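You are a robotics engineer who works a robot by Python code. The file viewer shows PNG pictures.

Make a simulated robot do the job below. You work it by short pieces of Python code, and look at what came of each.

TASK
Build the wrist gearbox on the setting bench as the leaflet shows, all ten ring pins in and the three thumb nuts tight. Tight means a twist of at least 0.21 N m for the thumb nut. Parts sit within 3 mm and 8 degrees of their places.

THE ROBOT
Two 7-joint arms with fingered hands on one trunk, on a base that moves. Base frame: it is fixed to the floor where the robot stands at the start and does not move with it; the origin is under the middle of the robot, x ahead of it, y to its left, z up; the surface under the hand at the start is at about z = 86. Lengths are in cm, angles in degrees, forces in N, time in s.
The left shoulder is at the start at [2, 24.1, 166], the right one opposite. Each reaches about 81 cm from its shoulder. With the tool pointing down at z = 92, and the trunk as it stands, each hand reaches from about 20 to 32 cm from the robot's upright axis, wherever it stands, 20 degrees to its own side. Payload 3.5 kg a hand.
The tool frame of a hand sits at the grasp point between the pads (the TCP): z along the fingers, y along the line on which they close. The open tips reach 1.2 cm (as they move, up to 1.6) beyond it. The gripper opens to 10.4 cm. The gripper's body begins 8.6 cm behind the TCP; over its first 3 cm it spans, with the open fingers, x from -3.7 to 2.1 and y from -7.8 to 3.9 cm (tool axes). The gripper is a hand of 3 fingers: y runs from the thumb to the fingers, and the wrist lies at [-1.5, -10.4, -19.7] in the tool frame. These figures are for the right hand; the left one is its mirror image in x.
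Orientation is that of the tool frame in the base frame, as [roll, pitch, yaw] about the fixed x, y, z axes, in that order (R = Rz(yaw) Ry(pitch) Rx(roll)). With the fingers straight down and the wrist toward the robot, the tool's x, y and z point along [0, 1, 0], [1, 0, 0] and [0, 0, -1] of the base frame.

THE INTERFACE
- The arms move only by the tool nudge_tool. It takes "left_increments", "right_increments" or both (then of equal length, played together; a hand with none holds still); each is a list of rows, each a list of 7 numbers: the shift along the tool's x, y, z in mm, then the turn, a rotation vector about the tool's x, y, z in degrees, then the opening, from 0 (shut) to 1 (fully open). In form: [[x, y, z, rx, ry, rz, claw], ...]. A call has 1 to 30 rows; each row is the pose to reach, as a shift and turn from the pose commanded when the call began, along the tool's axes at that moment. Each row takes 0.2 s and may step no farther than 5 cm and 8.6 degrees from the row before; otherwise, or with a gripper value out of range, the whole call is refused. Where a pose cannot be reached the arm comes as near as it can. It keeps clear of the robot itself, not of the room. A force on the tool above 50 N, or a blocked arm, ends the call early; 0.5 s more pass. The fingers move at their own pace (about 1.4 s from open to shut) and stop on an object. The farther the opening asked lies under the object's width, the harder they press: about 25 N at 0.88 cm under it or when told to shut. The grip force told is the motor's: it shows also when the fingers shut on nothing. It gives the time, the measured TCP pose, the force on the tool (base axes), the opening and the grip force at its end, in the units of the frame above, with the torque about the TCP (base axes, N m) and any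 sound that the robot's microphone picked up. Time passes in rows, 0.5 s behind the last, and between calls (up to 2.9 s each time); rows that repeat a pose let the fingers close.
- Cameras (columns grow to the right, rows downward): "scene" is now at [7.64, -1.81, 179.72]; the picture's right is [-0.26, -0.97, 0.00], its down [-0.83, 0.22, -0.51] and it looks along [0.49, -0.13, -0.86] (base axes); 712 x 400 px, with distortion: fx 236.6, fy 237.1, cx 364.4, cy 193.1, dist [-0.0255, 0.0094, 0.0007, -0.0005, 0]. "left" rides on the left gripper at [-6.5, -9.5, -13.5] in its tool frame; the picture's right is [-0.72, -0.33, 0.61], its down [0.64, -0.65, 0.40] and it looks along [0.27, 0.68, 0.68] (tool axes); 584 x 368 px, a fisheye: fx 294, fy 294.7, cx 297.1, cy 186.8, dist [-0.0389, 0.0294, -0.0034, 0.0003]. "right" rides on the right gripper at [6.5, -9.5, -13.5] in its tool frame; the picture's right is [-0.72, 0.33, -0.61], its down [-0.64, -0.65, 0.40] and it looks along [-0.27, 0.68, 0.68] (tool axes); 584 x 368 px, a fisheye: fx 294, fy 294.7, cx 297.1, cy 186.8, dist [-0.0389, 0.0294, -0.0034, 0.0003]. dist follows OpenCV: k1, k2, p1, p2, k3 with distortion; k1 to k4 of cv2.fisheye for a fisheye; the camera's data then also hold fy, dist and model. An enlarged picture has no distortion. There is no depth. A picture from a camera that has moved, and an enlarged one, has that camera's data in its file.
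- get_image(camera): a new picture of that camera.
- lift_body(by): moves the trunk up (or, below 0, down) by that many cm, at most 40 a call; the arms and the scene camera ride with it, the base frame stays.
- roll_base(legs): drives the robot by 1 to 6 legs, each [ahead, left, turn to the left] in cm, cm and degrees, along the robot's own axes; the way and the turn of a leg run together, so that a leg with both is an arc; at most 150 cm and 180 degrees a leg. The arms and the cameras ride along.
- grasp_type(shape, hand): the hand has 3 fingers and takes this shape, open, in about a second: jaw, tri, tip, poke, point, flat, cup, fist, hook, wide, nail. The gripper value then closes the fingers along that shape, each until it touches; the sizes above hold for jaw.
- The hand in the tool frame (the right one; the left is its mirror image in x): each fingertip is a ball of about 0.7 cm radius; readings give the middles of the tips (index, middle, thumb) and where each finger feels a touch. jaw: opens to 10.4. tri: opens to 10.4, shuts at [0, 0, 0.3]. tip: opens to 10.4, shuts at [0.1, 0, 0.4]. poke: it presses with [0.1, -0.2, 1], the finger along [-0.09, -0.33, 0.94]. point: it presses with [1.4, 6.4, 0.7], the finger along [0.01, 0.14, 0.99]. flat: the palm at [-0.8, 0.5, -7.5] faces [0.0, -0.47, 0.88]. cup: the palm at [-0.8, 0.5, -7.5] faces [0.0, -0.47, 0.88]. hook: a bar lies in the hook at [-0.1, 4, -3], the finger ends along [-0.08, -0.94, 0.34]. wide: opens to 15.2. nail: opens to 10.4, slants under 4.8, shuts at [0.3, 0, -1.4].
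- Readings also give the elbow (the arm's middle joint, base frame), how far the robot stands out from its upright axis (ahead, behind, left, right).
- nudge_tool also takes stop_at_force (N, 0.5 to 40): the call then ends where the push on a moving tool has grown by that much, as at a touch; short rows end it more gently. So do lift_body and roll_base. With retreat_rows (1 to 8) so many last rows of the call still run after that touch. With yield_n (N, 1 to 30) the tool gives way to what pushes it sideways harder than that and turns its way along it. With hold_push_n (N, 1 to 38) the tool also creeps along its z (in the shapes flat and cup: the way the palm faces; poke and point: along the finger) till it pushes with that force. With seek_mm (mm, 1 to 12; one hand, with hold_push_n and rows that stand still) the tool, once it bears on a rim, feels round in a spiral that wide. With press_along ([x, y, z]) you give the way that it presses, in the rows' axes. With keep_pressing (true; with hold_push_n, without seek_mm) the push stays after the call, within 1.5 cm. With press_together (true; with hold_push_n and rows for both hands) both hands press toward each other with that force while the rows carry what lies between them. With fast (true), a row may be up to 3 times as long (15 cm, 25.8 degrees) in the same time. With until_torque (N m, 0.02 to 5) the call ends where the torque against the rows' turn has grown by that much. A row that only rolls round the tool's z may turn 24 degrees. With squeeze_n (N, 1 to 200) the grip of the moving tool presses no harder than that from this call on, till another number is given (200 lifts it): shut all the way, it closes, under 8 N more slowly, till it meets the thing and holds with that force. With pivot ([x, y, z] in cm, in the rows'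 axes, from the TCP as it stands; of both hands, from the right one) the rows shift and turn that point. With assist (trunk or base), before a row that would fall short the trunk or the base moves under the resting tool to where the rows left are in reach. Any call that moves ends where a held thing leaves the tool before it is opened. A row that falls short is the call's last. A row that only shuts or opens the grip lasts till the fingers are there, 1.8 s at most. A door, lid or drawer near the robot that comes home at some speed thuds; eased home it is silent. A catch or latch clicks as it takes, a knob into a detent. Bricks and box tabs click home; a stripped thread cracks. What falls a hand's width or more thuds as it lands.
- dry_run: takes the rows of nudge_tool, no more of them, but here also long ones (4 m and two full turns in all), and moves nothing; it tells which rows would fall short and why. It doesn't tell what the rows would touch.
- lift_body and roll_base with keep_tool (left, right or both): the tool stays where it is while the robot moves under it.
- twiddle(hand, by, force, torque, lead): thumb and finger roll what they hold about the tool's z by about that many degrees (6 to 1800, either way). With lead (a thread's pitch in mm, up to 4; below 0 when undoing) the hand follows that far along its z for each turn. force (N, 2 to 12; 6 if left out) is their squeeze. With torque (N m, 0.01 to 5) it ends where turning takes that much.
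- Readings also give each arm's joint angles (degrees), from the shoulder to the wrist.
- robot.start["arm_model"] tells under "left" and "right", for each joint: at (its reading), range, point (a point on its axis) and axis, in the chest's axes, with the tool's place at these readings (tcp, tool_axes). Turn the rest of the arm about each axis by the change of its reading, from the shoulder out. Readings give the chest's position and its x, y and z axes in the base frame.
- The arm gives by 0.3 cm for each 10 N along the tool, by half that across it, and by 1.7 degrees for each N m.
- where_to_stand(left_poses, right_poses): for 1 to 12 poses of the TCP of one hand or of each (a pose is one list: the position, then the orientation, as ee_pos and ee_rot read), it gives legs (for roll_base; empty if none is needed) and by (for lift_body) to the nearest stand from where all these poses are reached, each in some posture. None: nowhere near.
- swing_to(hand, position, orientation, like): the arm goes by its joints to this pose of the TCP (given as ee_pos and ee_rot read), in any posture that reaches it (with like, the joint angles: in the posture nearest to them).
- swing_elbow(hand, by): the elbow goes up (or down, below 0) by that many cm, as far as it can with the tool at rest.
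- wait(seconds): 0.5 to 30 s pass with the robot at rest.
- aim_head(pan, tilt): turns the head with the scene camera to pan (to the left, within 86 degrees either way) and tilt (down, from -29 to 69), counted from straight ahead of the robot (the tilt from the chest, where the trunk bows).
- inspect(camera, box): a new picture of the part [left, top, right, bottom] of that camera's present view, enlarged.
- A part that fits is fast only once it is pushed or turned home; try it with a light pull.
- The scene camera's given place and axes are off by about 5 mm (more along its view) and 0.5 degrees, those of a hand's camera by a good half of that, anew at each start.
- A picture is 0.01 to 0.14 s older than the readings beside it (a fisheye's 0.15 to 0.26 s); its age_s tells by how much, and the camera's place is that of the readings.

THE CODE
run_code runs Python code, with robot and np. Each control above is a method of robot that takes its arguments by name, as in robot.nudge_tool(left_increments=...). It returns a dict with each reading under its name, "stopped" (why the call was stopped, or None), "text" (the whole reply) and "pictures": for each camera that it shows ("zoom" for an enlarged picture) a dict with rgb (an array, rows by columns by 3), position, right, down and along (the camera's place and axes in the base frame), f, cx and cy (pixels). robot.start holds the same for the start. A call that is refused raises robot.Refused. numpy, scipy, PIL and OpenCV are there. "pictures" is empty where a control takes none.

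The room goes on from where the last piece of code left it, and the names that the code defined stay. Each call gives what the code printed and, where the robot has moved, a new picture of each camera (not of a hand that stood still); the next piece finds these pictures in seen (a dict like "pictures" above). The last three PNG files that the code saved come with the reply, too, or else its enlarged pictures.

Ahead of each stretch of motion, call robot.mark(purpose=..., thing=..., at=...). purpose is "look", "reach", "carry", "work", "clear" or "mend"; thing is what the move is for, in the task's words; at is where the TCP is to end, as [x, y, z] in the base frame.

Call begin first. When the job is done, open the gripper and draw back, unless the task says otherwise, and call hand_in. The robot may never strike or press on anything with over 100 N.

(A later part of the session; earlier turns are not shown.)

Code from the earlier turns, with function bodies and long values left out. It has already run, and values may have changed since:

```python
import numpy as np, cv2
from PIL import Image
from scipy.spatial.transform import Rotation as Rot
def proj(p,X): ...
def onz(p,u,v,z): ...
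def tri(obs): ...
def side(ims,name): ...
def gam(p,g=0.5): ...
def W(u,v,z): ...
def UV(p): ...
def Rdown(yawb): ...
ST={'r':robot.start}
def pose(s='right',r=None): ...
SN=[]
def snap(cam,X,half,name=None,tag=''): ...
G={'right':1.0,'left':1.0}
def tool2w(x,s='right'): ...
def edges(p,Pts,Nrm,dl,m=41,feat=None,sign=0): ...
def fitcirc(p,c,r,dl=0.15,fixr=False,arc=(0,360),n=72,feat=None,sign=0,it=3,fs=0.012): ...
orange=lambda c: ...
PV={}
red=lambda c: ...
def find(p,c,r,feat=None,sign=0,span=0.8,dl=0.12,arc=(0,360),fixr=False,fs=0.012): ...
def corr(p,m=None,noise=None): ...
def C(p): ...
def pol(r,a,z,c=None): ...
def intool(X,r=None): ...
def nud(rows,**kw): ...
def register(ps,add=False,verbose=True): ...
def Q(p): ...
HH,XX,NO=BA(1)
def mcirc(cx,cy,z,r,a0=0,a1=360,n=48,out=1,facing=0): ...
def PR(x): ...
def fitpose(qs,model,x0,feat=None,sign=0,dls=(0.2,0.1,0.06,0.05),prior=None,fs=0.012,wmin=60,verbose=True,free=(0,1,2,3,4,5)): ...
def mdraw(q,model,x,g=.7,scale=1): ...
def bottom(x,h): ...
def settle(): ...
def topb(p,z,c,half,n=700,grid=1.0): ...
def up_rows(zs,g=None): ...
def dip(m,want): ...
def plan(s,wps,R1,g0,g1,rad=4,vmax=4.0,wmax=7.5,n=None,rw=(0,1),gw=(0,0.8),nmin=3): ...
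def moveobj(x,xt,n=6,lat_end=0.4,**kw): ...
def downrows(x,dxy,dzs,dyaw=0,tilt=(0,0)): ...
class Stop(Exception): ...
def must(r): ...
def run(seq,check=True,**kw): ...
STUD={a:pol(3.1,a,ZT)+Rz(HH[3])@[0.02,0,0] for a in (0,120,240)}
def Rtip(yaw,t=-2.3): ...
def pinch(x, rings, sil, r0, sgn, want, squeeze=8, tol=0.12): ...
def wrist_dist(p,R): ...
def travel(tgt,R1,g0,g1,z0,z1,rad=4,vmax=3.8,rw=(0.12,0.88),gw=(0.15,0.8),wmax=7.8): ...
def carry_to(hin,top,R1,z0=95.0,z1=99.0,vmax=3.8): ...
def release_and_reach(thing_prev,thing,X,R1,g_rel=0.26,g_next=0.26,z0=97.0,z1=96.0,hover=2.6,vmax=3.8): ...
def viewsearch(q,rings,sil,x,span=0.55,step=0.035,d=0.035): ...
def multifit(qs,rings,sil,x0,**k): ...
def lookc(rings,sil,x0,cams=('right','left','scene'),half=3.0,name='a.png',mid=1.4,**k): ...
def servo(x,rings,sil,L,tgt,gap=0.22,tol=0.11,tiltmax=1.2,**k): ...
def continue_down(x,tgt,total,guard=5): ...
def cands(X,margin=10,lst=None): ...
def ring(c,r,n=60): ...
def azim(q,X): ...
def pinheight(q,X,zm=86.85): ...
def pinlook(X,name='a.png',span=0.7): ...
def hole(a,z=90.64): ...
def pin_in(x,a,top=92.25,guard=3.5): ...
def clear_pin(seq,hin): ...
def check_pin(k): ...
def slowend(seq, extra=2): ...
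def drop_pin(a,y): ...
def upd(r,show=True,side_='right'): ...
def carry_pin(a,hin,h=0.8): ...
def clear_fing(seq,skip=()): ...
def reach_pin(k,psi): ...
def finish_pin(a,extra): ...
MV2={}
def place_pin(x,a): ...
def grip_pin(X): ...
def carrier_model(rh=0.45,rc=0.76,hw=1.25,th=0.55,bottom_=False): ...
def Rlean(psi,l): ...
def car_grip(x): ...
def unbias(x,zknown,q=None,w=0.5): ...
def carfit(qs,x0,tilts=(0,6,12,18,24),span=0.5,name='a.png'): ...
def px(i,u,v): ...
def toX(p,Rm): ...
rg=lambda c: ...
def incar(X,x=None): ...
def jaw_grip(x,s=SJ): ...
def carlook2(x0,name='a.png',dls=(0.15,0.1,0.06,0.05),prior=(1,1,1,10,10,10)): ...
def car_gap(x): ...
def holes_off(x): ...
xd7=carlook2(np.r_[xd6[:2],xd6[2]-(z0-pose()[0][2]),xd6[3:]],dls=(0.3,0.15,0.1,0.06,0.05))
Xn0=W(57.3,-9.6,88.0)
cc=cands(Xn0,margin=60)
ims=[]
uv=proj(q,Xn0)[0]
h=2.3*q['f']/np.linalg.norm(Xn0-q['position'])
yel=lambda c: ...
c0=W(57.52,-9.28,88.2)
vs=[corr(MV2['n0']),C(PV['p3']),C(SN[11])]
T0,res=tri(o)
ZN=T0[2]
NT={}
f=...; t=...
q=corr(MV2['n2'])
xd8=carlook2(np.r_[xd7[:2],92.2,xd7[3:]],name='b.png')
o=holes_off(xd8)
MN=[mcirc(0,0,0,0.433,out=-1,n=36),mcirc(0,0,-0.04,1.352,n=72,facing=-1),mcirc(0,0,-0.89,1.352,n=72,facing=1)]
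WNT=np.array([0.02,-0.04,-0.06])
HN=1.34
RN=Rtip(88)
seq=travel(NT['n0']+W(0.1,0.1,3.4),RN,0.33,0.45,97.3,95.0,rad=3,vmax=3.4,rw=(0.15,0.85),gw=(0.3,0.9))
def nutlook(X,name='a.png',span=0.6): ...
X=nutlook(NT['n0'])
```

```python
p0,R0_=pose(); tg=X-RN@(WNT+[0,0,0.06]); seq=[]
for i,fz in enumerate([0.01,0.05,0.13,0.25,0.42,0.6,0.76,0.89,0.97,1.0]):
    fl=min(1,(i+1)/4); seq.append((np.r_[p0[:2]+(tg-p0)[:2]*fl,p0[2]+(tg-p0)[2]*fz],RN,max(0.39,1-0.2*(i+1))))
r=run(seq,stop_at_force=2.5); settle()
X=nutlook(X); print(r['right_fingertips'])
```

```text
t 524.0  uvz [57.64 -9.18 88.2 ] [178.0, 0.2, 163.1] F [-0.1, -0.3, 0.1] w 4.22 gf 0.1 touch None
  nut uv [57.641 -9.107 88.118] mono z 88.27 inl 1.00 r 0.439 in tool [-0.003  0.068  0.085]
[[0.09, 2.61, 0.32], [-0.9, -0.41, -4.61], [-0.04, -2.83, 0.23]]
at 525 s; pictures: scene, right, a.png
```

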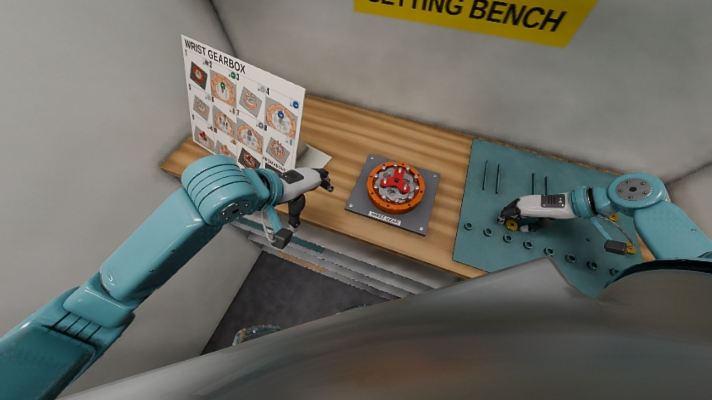

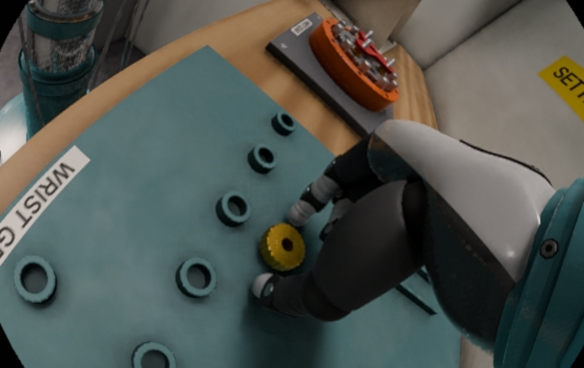

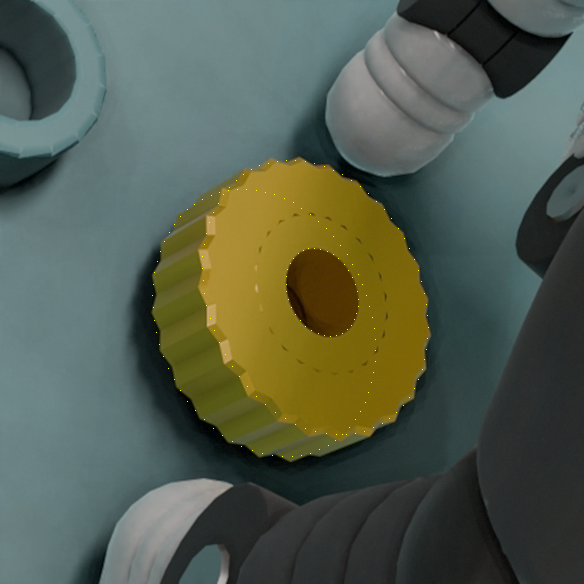

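```python
r=must(nud([[0,0.6,1.3,0,0,0,0.39],[0,1.0,2.2,0,0,0,0.39]],stop_at_force=2.5))
X=nutlook(X,name='b.png'); m=intool(X)
if m[2]>0.05 or abs(m[0])>0.25: raise Stop('check')
r=must(nud([[0,0,0,0,0,0,0.0]],squeeze_n=8)); t=r.get('right_touch')
if not(r['right_finger_force']>6 and t and t[0] and t[2]): raise Stop('no grip')
robot.mark(purpose='carry',thing='thumb nut 1',at=list(STUD[0]+[0,0,1.1]))
must(nud(up_rows([0.2,0.7,1.3,1.8]))); settle()
q=corr(snap('right',tool2w([0,0,0.4]),2.8)); f=find(q,tool2w([0,0,-0.3]),0.433,red,1,0.5,dl=0.08)
xn=fitpose([q],MN,np.r_[f['c'],0,0,0],prior=(1,1,0.5,5,5,0.01),dls=(0.12,0.08,0.08),fs=0.02); xn=unbias(xn,0,q=q,w=0); print(intool(xn[:3]),ST['r']['right_touch'])
mdraw(q,MN,xn).save('a.png')
```

```text
t 525.2  uvz [57.49 -9.11 88.15] [178.0, 0.2, 163.1] F [0.1, 0.6, 0.8] w 4.23 gf 0.1 touch [None, None, [0.43, -3.19, 1.23]]
  nut uv [57.525 -8.988 88.09 ] mono z 88.20 inl 1.00 r 0.436 in tool [-0.026  0.123  0.065]
Traceback (most recent call last):
  File "code170", line 3, in <module>
    if m[2]>0.05 or abs(m[0])>0.25: raise Stop('check')
                                    ^^^^^^^^^^^^^^^^^^^
Stop: check
at 525 s; pictures: scene, b.png
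```

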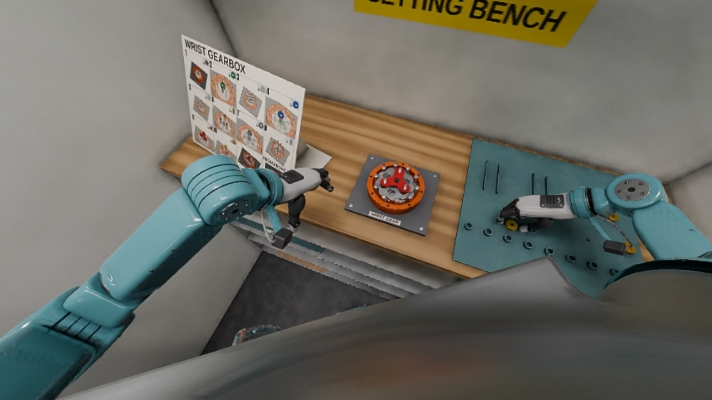

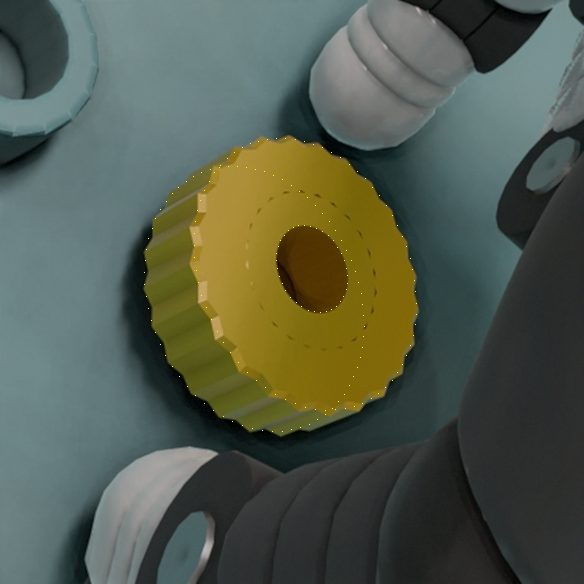

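```python
r=must(nud([[0,0,0,0,0,0,0.0]],squeeze_n=8)); t=r.get('right_touch')
if not(r['right_finger_force']>6 and t and t[0] and t[2]): raise Stop('no grip')
robot.mark(purpose='carry',thing='thumb nut 1',at=list(STUD[0]+[0,0,1.1]))
must(nud(up_rows([0.2,0.7,1.3,1.8]))); settle()
def nutheld(name='a.png'):
    q=corr(snap('right',tool2w([0,0,0.4]),2.8)); f=find(q,tool2w([0,0,0.0]),0.433,red,1,0.5,dl=0.08)
    xn=fitpose([q],MN,np.r_[f['c'],0,0,0],prior=(1,1,0.5,5,5,0.01),dls=(0.12,0.08,0.08),fs=0.02); print(intool(xn[:3]),ST['r']['right_touch'])
    if name: mdraw(q,MN,xn).save(name)
    return xn
xn=nutheld()
```

```text
t 527.1  uvz [57.5  -9.13 88.14] [177.9, 0.1, 163.1] F [-0.1, -0.7, 2.6] w 2.39 gf 8.2 touch [[0.14, 1.11, 0.33], None, [0.12, -1.96, 0.55]]
t 528.2  uvz [57.73 -9.05 89.74] [177.9, -0.1, 163.3] F [-0.6, -0.5, -0.4] w 2.31 gf 8.2 touch [[0.08, 1.11, 0.37], None, [0.03, -1.59, 0.31]]
pose rel [  0.013 -31.017  89.881] tilt(u,v axes) [ 1.552 -0.208] yaw 14.55 inl [0.91]
[ 0.118 -0.285 -0.172] [[0.09, 1.12, 0.38], None, [0.01, -1.61, 0.34]]
at 529 s; pictures: scene, right, a.png
```

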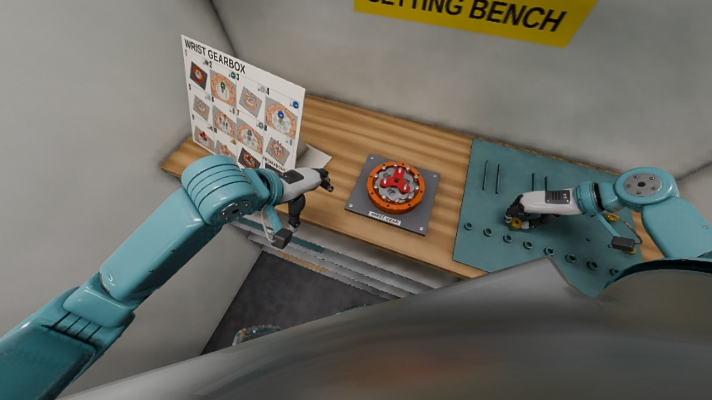

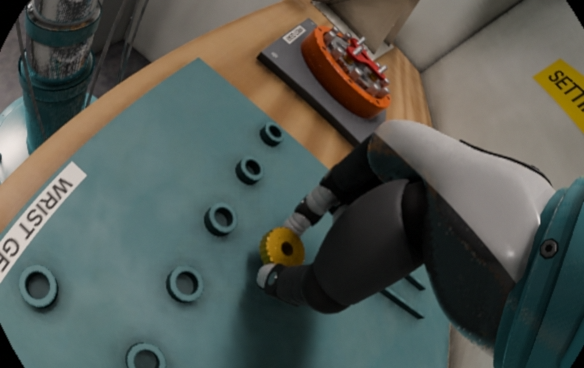

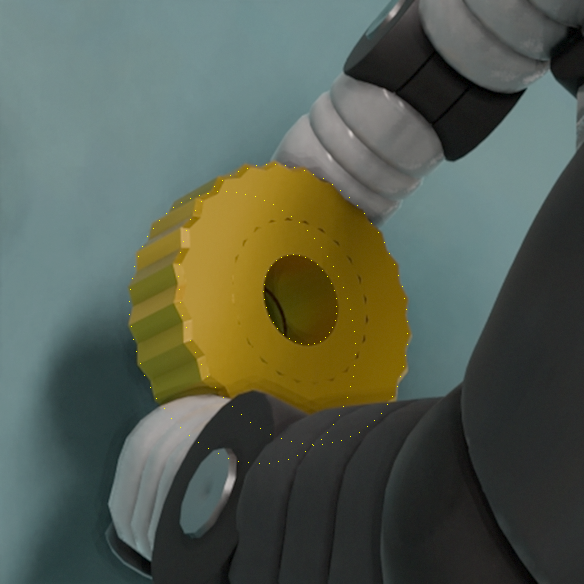

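```python
def nutfit(x0,name='a.png',span=0.6,prior=(1,1,1,5,5,0.01)):
    qs=[]
    for c in ('right','left','scene'):
        register(snap(c,pol(0,0,HH[2]),8.5),verbose=False); qs.append(Q(snap(c,x0[:3]-[0,0,0.8],2.8)))
    o=[]
    for q in qs:
        f=find(q,x0[:3],0.433,red,1,span,dl=0.08)
        if f and f['inl']>0.6 and abs(f['r']-0.433)<0.05: o.append((q,*proj(q,f['c'])[0]))
    c=tri(o)[0] if len(o)>1 else (onz(*o[0],x0[2]) if o else x0[:3])
    if np.linalg.norm(c-x0[:3])>1.0: c=x0[:3]
    x=fitpose(qs,MN,np.r_[c,x0[3:]],prior=prior,dls=(0.15,0.1,0.08,0.08),fs=0.02); ST['qs']=qs
    print('  bore seen by',[a[0]['cam'] for a in o],'in tool',np.round(intool(x[:3]),2))
    if name: side([mdraw(q,MN,x) for q in qs],name)
    return x
def carry_nut(xn,a,psi=88,h=0.7):
    hin=intool(xn[:3])+[-0.04,0.06,0.1]; Rin=pose()[1].T@PR(np.r_[xn[:5],0])[:,2]
    R1=Rdown(psi); n=R1@Rin; R1=Rot.from_rotvec(np.cross(n,[0,0,1])).as_matrix()@R1
    top=STUD[a]+[0,0,h+HN]
    seq=travel(top-R1@hin,R1,0,0,95.0,98.0,rad=2.6,vmax=3.4,rw=(0.1,0.85)); print(len(seq))
    must(run(slowend(seq,1) if len(seq)<30 else seq)); settle()
    x=nutfit(np.r_[tool2w(hin),0,0,0]); print('  hub-stud',np.round(UV(bottom(x,HN)-STUD[a]),2)); return x
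xn1=carry_nut(xn,0)
```

```text
15
t 532.3  uvz [60.59 21.87 95.72] [179.3, -0.3, 163.4] F [0.0, -0.1, -0.2] w 2.12 gf 7.7 touch [[-0.06, 1.14, 0.4], None, [-0.01, -1.5, 0.32]]
pose rel [ 3.018 -0.093 95.893] tilt(u,v axes) [-1.65  -0.047] yaw 14.55 inl [0.92, 0.95, 0.95]
  bore seen by ['right', 'left', 'scene'] in tool [-0.02 -0.3  -0.21]
  hub-stud [-0.1  -0.13  0.96]
at 533 s; pictures: scene, right, a.png
```

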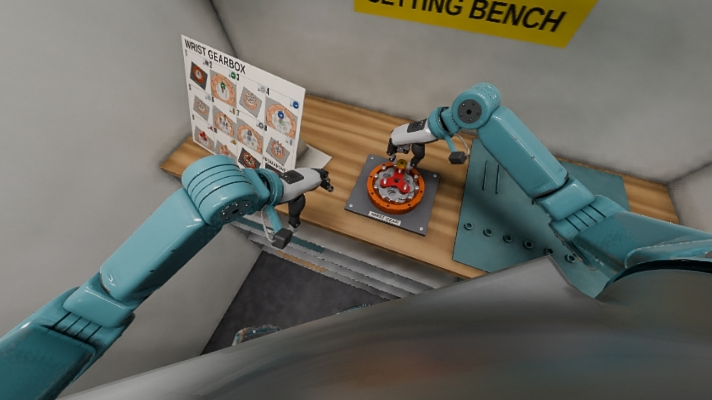

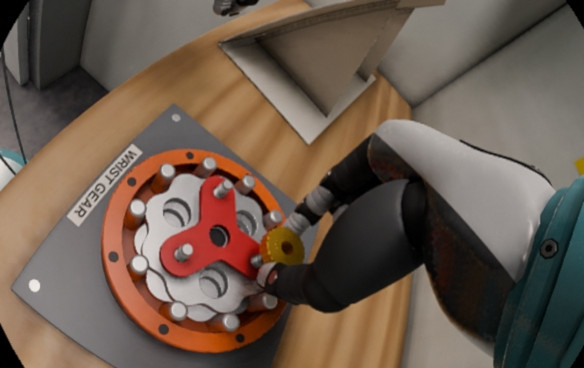

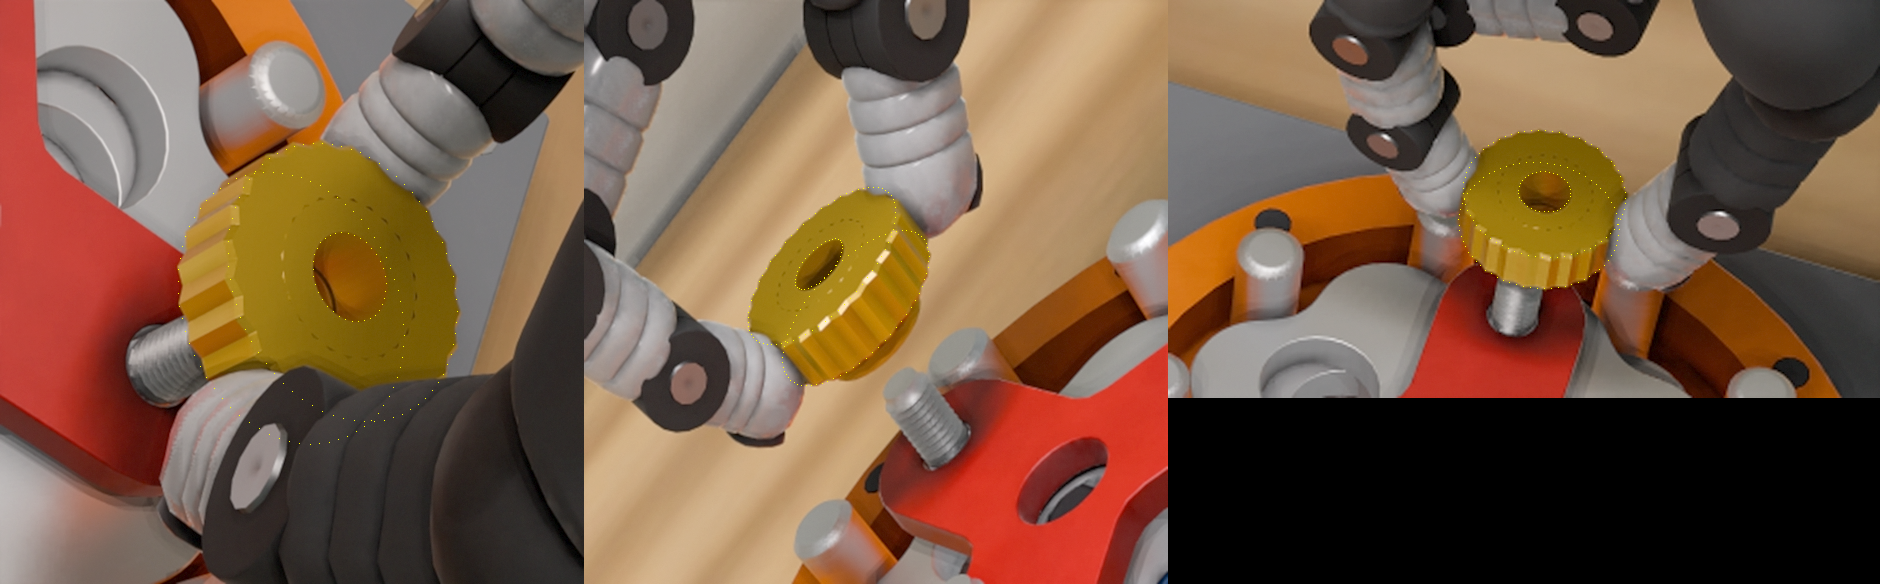

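```python
def nut_servo(x,a,gap=0.2):
    for it in range(3):
        b=bottom(x,HN)-STUD[a]
        if np.linalg.norm(b[:2])<0.11 and np.hypot(*x[3:5])<1.8 and b[2]<0.5: return x
        xt=np.r_[STUD[a][:2],min(x[2],STUD[a][2]+HN+gap),0,0,x[5]]
        if np.hypot(*x[3:5])<0.9: xt[3:5]=x[3:5]; xt[:3]+=(xt[:3]-bottom(xt,HN))*[1,1,0]
        must(moveobj(x,xt,n=3 if b[2]<1.0 else 4,lat_end=0.7)); settle()
        x=nutfit(xt); print('  hub-stud',np.round(UV(bottom(x,HN)-STUD[a]),2))
    raise Stop('not aligned')
xn2=nut_servo(xn1,0)
total=bottom(xn2,HN)[2]-92.35; zs=list(np.r_[0.04,np.arange(0.12,total,0.1)]); z0=pose()[0][2]
r=nud(downrows(xn2,0.8*(STUD[0]-bottom(xn2,HN))[:2],zs),stop_at_force=2); settle()
xn3=nutfit(np.r_[STUD[0][:2],xn2[2]-(z0-pose()[0][2]),0,0,0]); print('  hub-stud',np.round(UV(bottom(xn3,HN)-STUD[0]),2),ST['r']['right_mean force'])
```

```text
t 533.9  uvz [60.73 22.07 94.95] [177.9, -0.2, 163.3] F [-0.6, 0.1, -0.7] w 2.11 gf 7.8 touch [[-0.02, 1.23, 0.45], None, [-0.02, -1.58, 0.36]]
pose rel [ 3.158  0.013 95.112] tilt(u,v axes) [-0.343  0.032] yaw 14.55 inl [0.92, 0.95, 0.93]
  bore seen by ['left', 'scene'] in tool [-0.02 -0.39 -0.18]
  hub-stud [0.04 0.01 0.18]
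t 537.2 stopped in row 12 (right hand): the force on the tool changed by as much as was asked; the commanded pose now lies on the row's line, as far along as the tool got uvz [60.76 21.89 93.97] [177.8, -0.3, 163.2] F [-0.9, 1.4, -1.2] w 2.3 gf 8.4 touch [[0.12, 1.18, 0.39], None, [0.03, -1.42, 0.3]]
  >> stopped in row 12 (right hand): the force on the tool changed by as much as was asked; the commanded pose now lies on the row's line, as far along as the tool got
pose rel [ 3.117 -0.003 94.172] tilt(u,v axes) [-0.215  0.239] yaw 14.55 inl [0.92, 0.93, 0.92]
  bore seen by ['left'] in tool [ 0.06 -0.21 -0.21]
  hub-stud [-0.01 -0.01 -0.76] [-0.15, 1.02, -1.14]
at 538 s; pictures: scene, right, a.png
```

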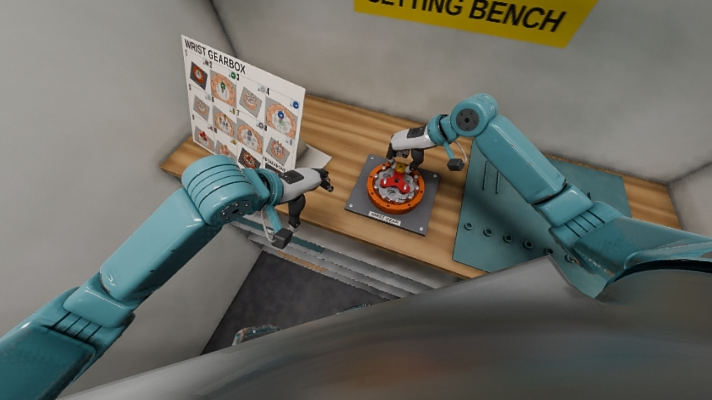

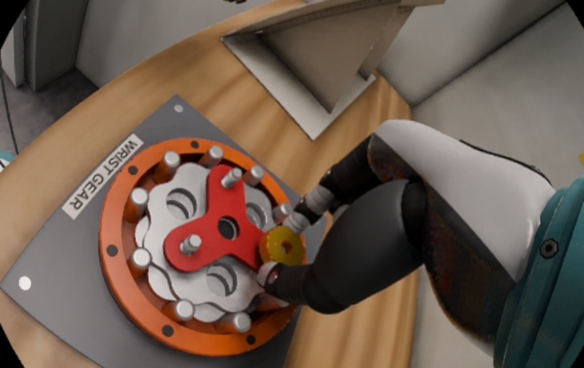

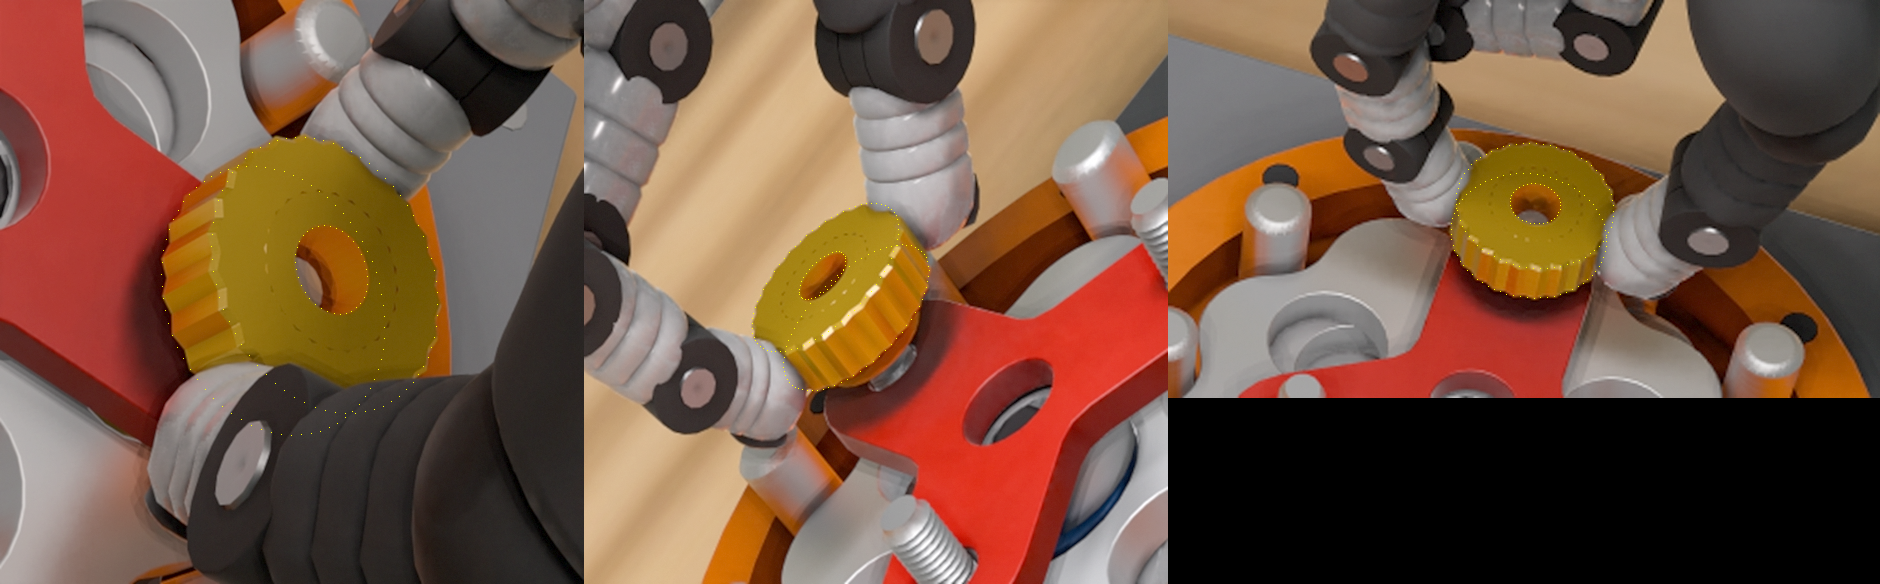

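```python
robot.mark(purpose='work',thing='thumb nut 1',at=list(STUD[0]+[0,0,-0.15]))
r=robot.twiddle(hand='right',by=360,force=6,lead=1.25,torque=0.1); upd(r); print(r['right_fingertips'])
xn4=nutfit(np.r_[STUD[0][:2],xn3[2]-0.12,0,0,0],span=0.4); print('top %.2f'%xn4[2],'sank %.3f'%(xn3[2]-xn4[2]))
```

```text
t 558.2  uvz [60.7  21.91 93.99] [177.9, -0.3, 163.4] F [0.5, 0.2, 0.0] w 2.87 gf 0.1 touch None
  >> fingers rolled: 360.0
  >> strokes: 10
[[0.78, 1.91, 0.41], [-0.9, -0.27, -5.18], [-0.75, -2.36, 0.31]]
pose rel [ 3.108 -0.004 94.011] tilt(u,v axes) [-0.027  0.084] yaw 14.55 inl [0.95, 0.97, 0.95]
  bore seen by ['scene'] in tool [ 0.   -0.23 -0.03]
top 94.01 sank 0.161
at 558 s; pictures: scene, right, a.png
```

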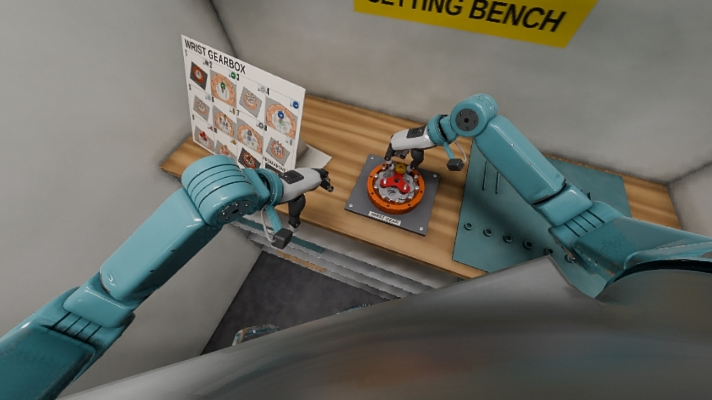

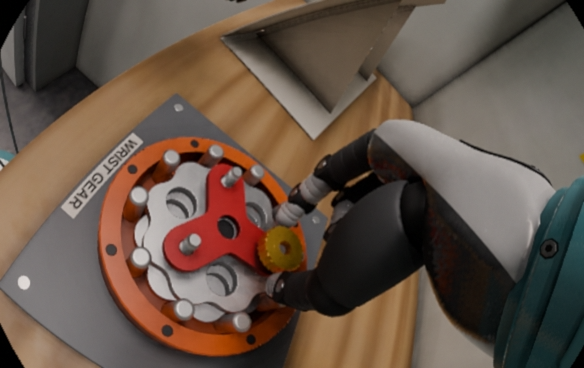

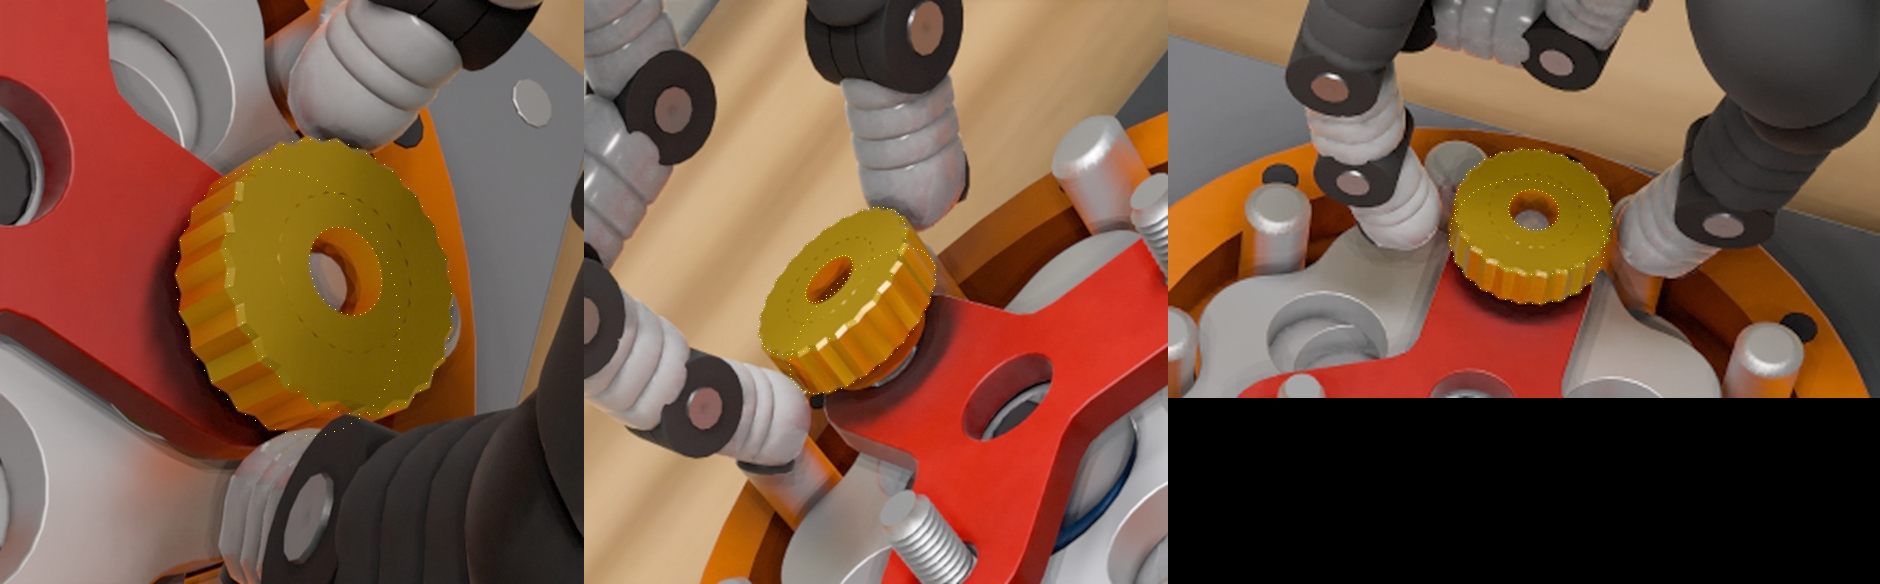

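```python
r=robot.twiddle(hand='right',by=1440,force=6,lead=1.4,torque=0.27); upd(r); print(r['right_fingertips'],r['right_torque'])
xn5=nutfit(np.r_[STUD[0][:2],93.62,0,0,0],span=0.4); print('top %.2f'%xn5[2],'sank %.3f'%(xn4[2]-xn5[2]))
```

```text
t 637.0  uvz [59.22 22.42 93.69] [177.3, -0.9, 157.2] F [-0.3, 1.2, 0.5] w 5.45 gf 0.1 touch None
  >> fingers rolled: 989.0
  >> strokes: 24
[[0.0, 3.51, 0.41], [-0.91, -0.42, -4.75], [-0.04, -3.5, 0.22]] [0.01, 0.02, -0.02]
pose rel [ 3.119 -0.002 93.668] tilt(u,v axes) [-0.103  0.44 ] yaw 14.55 inl [0.77, 0.98, 0.79]
  bore seen by ['right', 'left', 'scene'] in tool [-1.57 -0.53 -0.03]
top 93.67 sank 0.343
at 637 s; pictures: scene, right, a.png
```

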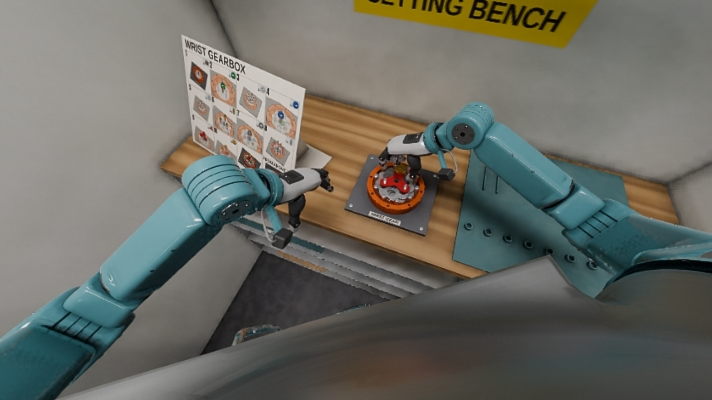

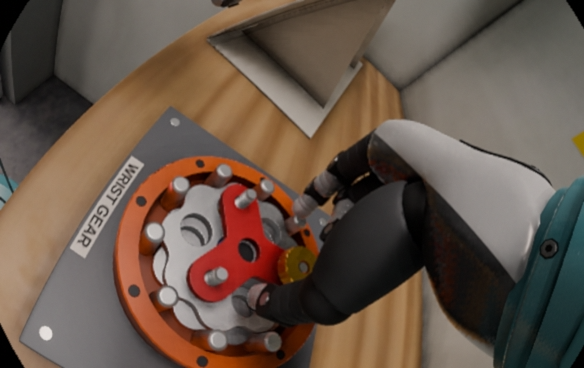

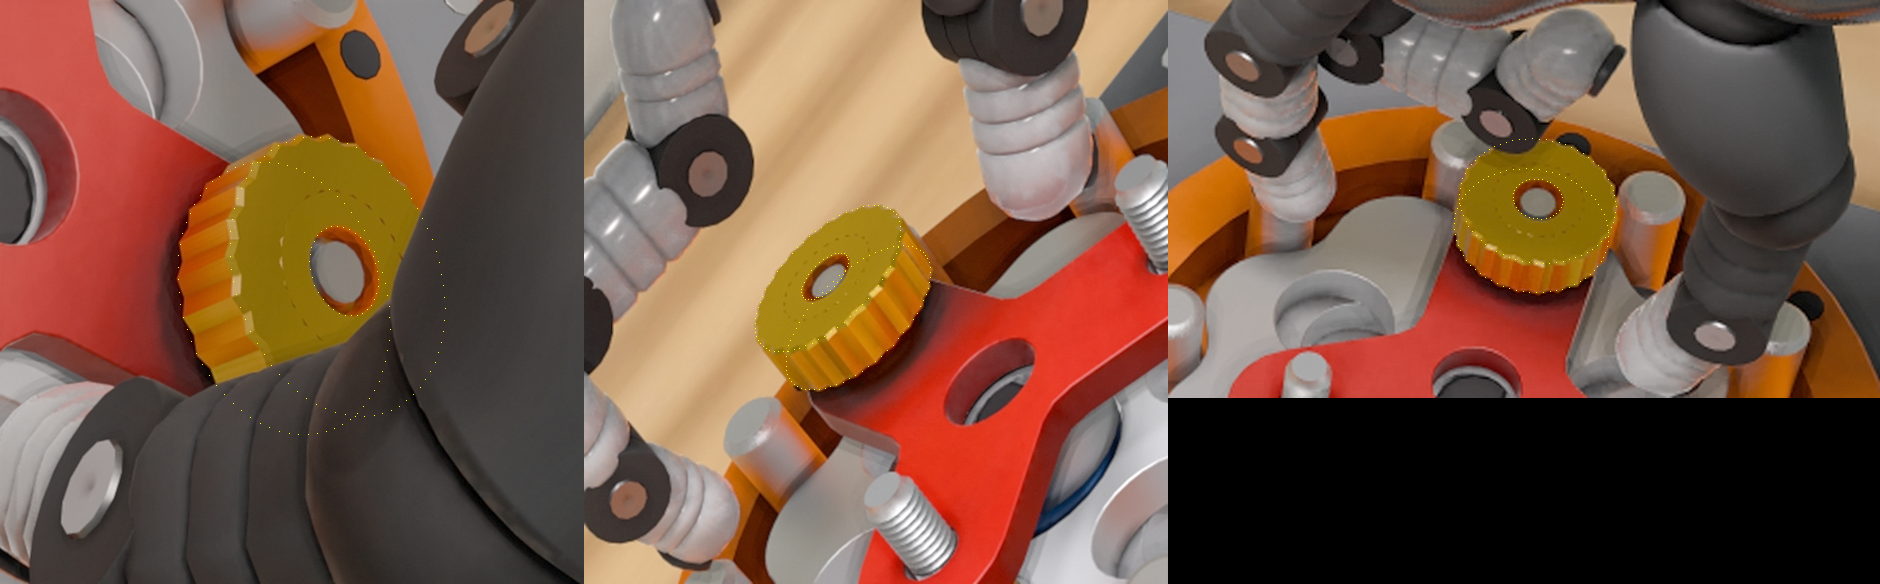

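```python
print(r['text']); print({k:v for k,v in r.items() if k not in robot.start and k not in('text','pictures')})
xd9=carlook2(xd8,name='b.png')
```

```text
time: 637.0
left_ee_pos: [48.43, 24.98, 97.92]
left_ee_rot: [-179.8, 0.0, 63.6]
left_ft_force: [-1.0, 0.0, -1.0]
left_mean force: [-0.26, -0.23, 0.06]
left_torque: [0.02, 0.02, 0.0]
left_width: 10.34
left_finger_force: 0.0
left_shape: jaw
left_fingertips: [[-0.58, 5.77, 0.31], [1.14, 5.92, 0.42], [-0.04, -5.84, 0.16]]
left_joint angles: [36.3, 26.3, -54.5, 125.4, 32.2, -82.5, 22.5]
left_elbow: [22.05, 49.94, 107.0]
right_ee_pos: [62.96, 6.77, 93.69]
right_ee_rot: [177.3, -0.9, 157.2]
right_ft_force: [-0.3, 1.2, 0.5]
right_mean force: [-0.62, 0.09, 0.04]
right_torque: [0.01, 0.02, -0.02]
right_width: 5.45
right_finger_force: 0.1
right_shape: tip
right_fingertips: [[0.0, 3.51, 0.41], [-0.91, -0.42, -4.75], [-0.04, -3.5, 0.22]]
right_joint angles: [21.4, 41.2, -27.3, 110.9, 55.0, -65.2, -12.4]
right_elbow: [43.05, -25.55, 108.16]
trunk travel left (down, up): [-39.3, 36.1]
robot x, y, heading: [14.94, 9.56, 20.4]
stands out: [48.3, 24.0, 42.4, 50.6]
chest position: [17.03, 10.31, 130.07]
chest axes: [[0.9351, 0.3483, -0.0648], [-0.3491, 0.9371, 0.0], [0.0607, 0.0226, 0.9979]]
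head pan, tilt: [-15.1, 59.3]
fingers rolled: 989.0
strokes: 24
{'left_mean force': [-0.26, -0.23, 0.06], 'right_mean force': [-0.62, 0.09, 0.04], 'fingers rolled': 989.0, 'strokes': 24}
pose rel [ 0.004  0.043 92.232] tilt(u,v axes) [-0.026 -0.164] yaw 0.04 inl [0.65, 0.75, 0.73]
  touch in plate frame [] gf 0.1 | normal in tool [ 0.019  0.047 -0.999] centre in tool [ 1.5  -1.    1.44]
at 637 s; pictures: b.png
```

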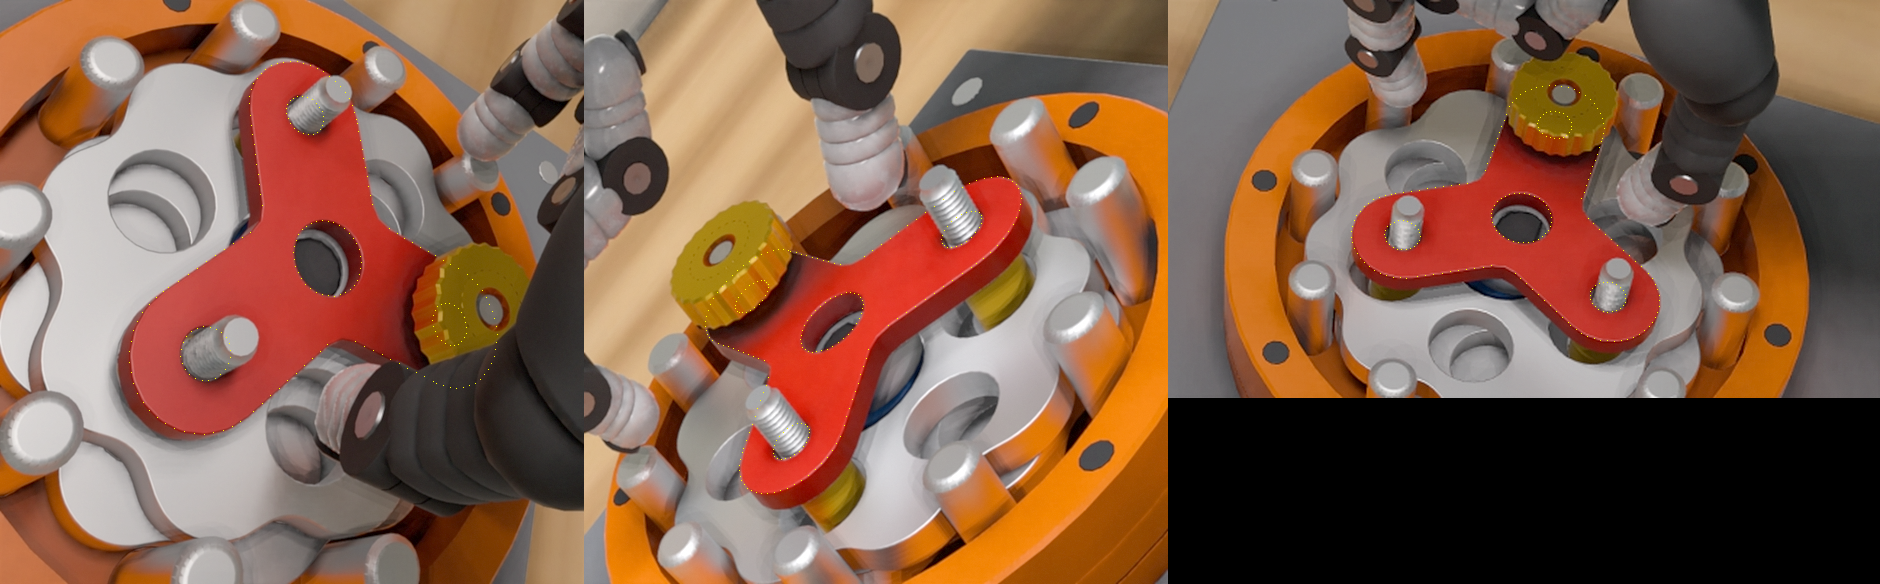

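```python
R1=Rtip(92,-1.5); WT=np.array([0.03,-0.08,-0.08])
tg=np.r_[STUD[0][:2],xn5[2]]-R1@WT
seq=plan('right',[tg],R1,0.52,0.33,vmax=0.5,wmax=4,gw=(0.4,1.0)); G['right']=0.52
must(run(seq,stop_at_force=3)); settle()
xn6=nutfit(xn5,span=0.3,name=None); m=intool(xn6[:3])
if np.abs(m-WT).max()>0.25: raise Stop('centre')
r=robot.twiddle(hand='right',by=360,force=6,lead=1.25,torque=0.08); upd(r); print(r['right_fingertips'],r['right_torque'])
xn7=nutfit(np.r_[STUD[0][:2],93.6,0,0,0],span=0.4); print('top %.3f'%xn7[2],'sank %.3f'%(xn6[2]-xn7[2]))
```

```text
t 638.5  uvz [60.68 21.76 93.43] [178.5, -0.5, 167.6] F [0.3, 0.4, 0.0] w 3.78 gf 0.2 touch None
pose rel [ 3.118 -0.004 93.666] tilt(u,v axes) [0.029 0.419] yaw 14.55 inl [0.88, 0.97, 0.84]
  bore seen by ['right', 'left', 'scene'] in tool [-0.   -0.07 -0.24]
t 644.4 the twist at the wrist rose to the torque asked for uvz [60.67 21.78 93.44] [178.5, -0.5, 167.5] F [0.7, 0.4, -0.5] w 3.25 gf 0.0 touch None
  >> fingers rolled: 31.0
  >> strokes: 1
[[-0.07, 2.5, 0.41], [-0.8, -0.22, -5.01], [0.16, -2.29, 0.21]] [-0.03, 0.0, 0.03]
pose rel [ 3.114 -0.004 93.671] tilt(u,v axes) [-0.152  0.423] yaw 14.55 inl [0.81, 0.98, 0.87]
  bore seen by ['right', 'left', 'scene'] in tool [-0.02 -0.1  -0.23]
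top 93.671 sank -0.005
at 644 s; pictures: scene, right, a.png
```

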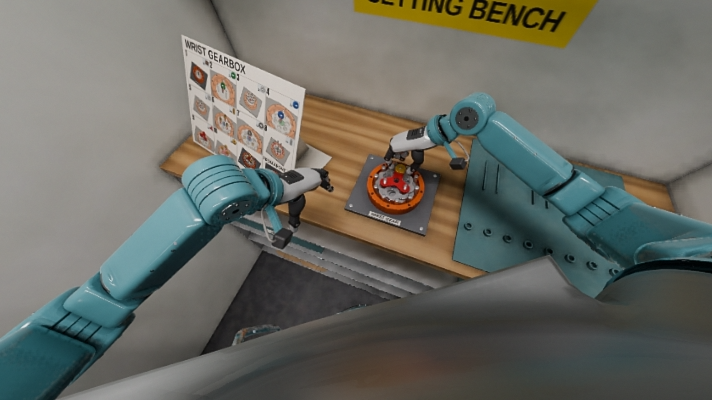

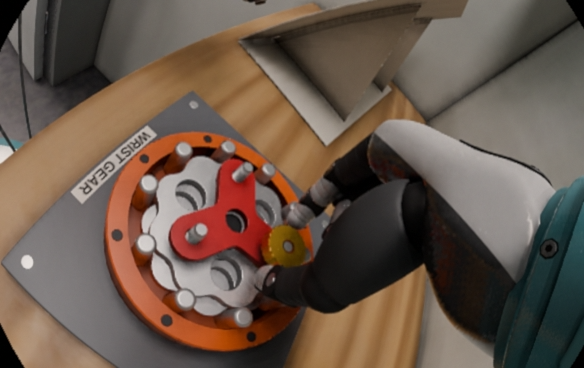

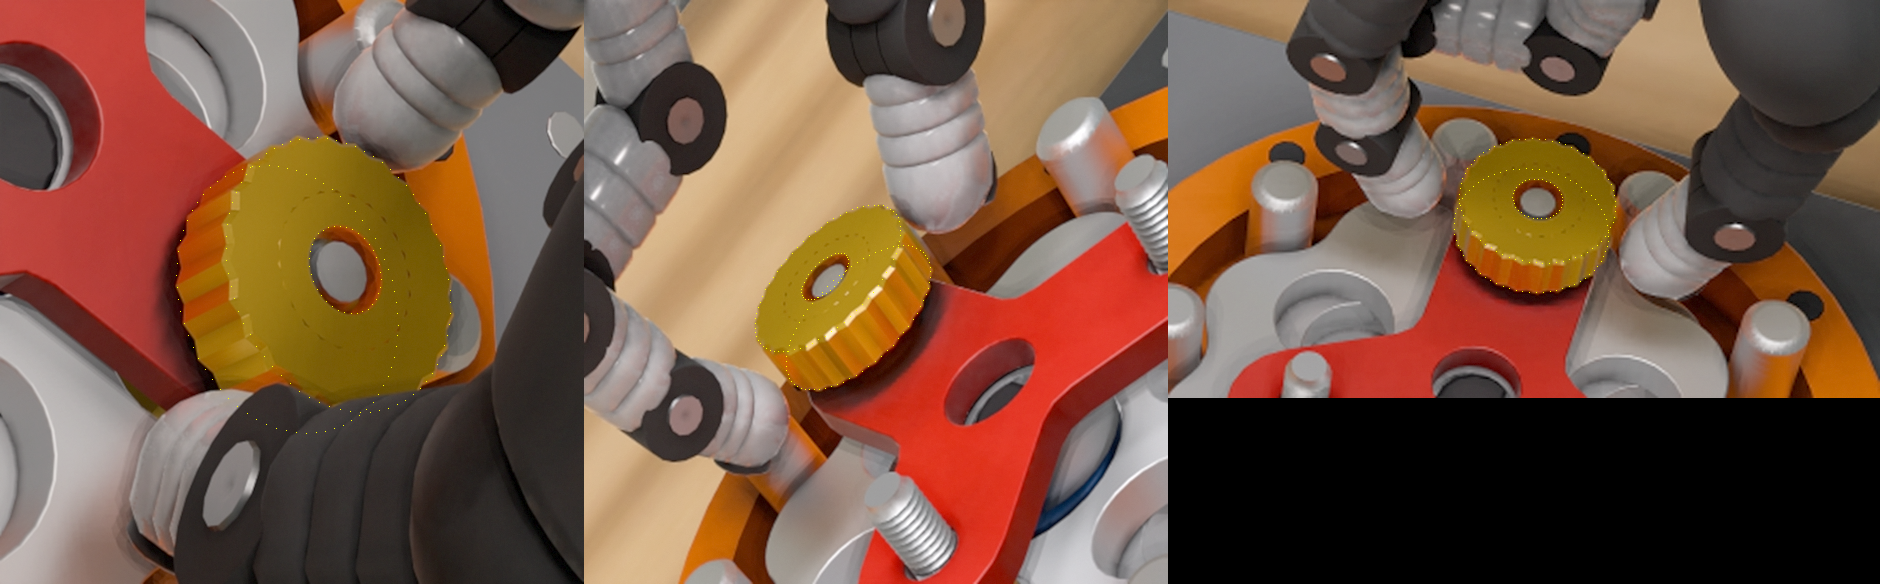

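```python
def phase(qs,x):
    # angle of the knurl (period 15 degrees) from the far outline in each view
    out=[]
    for q in qs:
        a=azim(q,x[:3]); t=np.radians(a+180+np.linspace(-60,60,160)); N=np.stack([np.cos(t),np.sin(t),0*t],1)
        E,w,good=edges(q,x[:3]+[0,0,-0.04]+1.352*N,N,0.11,m=31); rr=np.linalg.norm((E-x[:3])[:,:2],axis=1)-1.352; rr=(rr-np.median(rr)).clip(-0.06,0.06)*good
        c=(rr*np.exp(24j*t)).sum(); out.append((round(float(np.degrees(np.angle(c))/24%15),1),round(float(abs(c)/80),3)))
    return out
print('before',phase(ST['qs'],xn7))
r=must(nud([[0,0,0,0,0,0,0.0]],squeeze_n=200)); print(r['right_torque'],r['right_fingertips'])
if r['right_finger_force']<12: raise Stop('weak grip')
r=nud([[0,0,0,0,0,1.5*(i+1),0.0] for i in range(24)],until_torque=0.26); print(r['right_torque'],r['right_fingertips'])
tz=[robot.get_image(camera='right').get('right_torque') for i in range(3)]; print(tz)
xn8=nutfit(xn7,span=0.3); print('after',phase(ST['qs'],xn8))
```

```text
before [(5.3, 0.021), (4.9, 0.022), (5.0, 0.024)]
t 645.7  uvz [60.69 21.74 93.42] [178.6, -0.4, 167.6] F [1.0, -0.7, -0.3] w 2.21 gf 25.1 touch [[0.16, 1.33, 0.34], None, [0.04, -1.26, 0.31]]
[0.03, 0.0, -0.04] [[0.02, 1.63, 0.46], [-0.9, -0.34, -5.19], [0.04, -1.73, 0.27]]
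t 649.9 stopped in row 13 (right hand): the torque grew by the amount asked; the commanded pose is now the measured one uvz [60.89 21.69 93.39] [178.8, -0.4, 150.1] F [2.2, -1.7, 0.2] w 2.18 gf 24.9 touch [[0.34, 1.35, 0.44], None, [0.17, -1.27, 0.28]]
  >> stopped in row 13 (right hand): the torque grew by the amount asked; the commanded pose is now the measured one
[-0.02, 0.02, 0.28] [[0.3, 1.69, 0.36], [-0.94, -0.32, -5.88], [0.05, -1.79, 0.27]]
[None, None, None]
pose rel [ 3.116 -0.003 93.655] tilt(u,v axes) [-0.08   0.405] yaw 14.55 inl [0.79, 0.9, 0.8]
  bore seen by ['right', 'left', 'scene'] in tool [ 0.19 -0.06 -0.26]
after [(13.5, 0.023), (13.5, 0.022), (13.2, 0.029)]
at 650 s; pictures: scene, right, a.png
```

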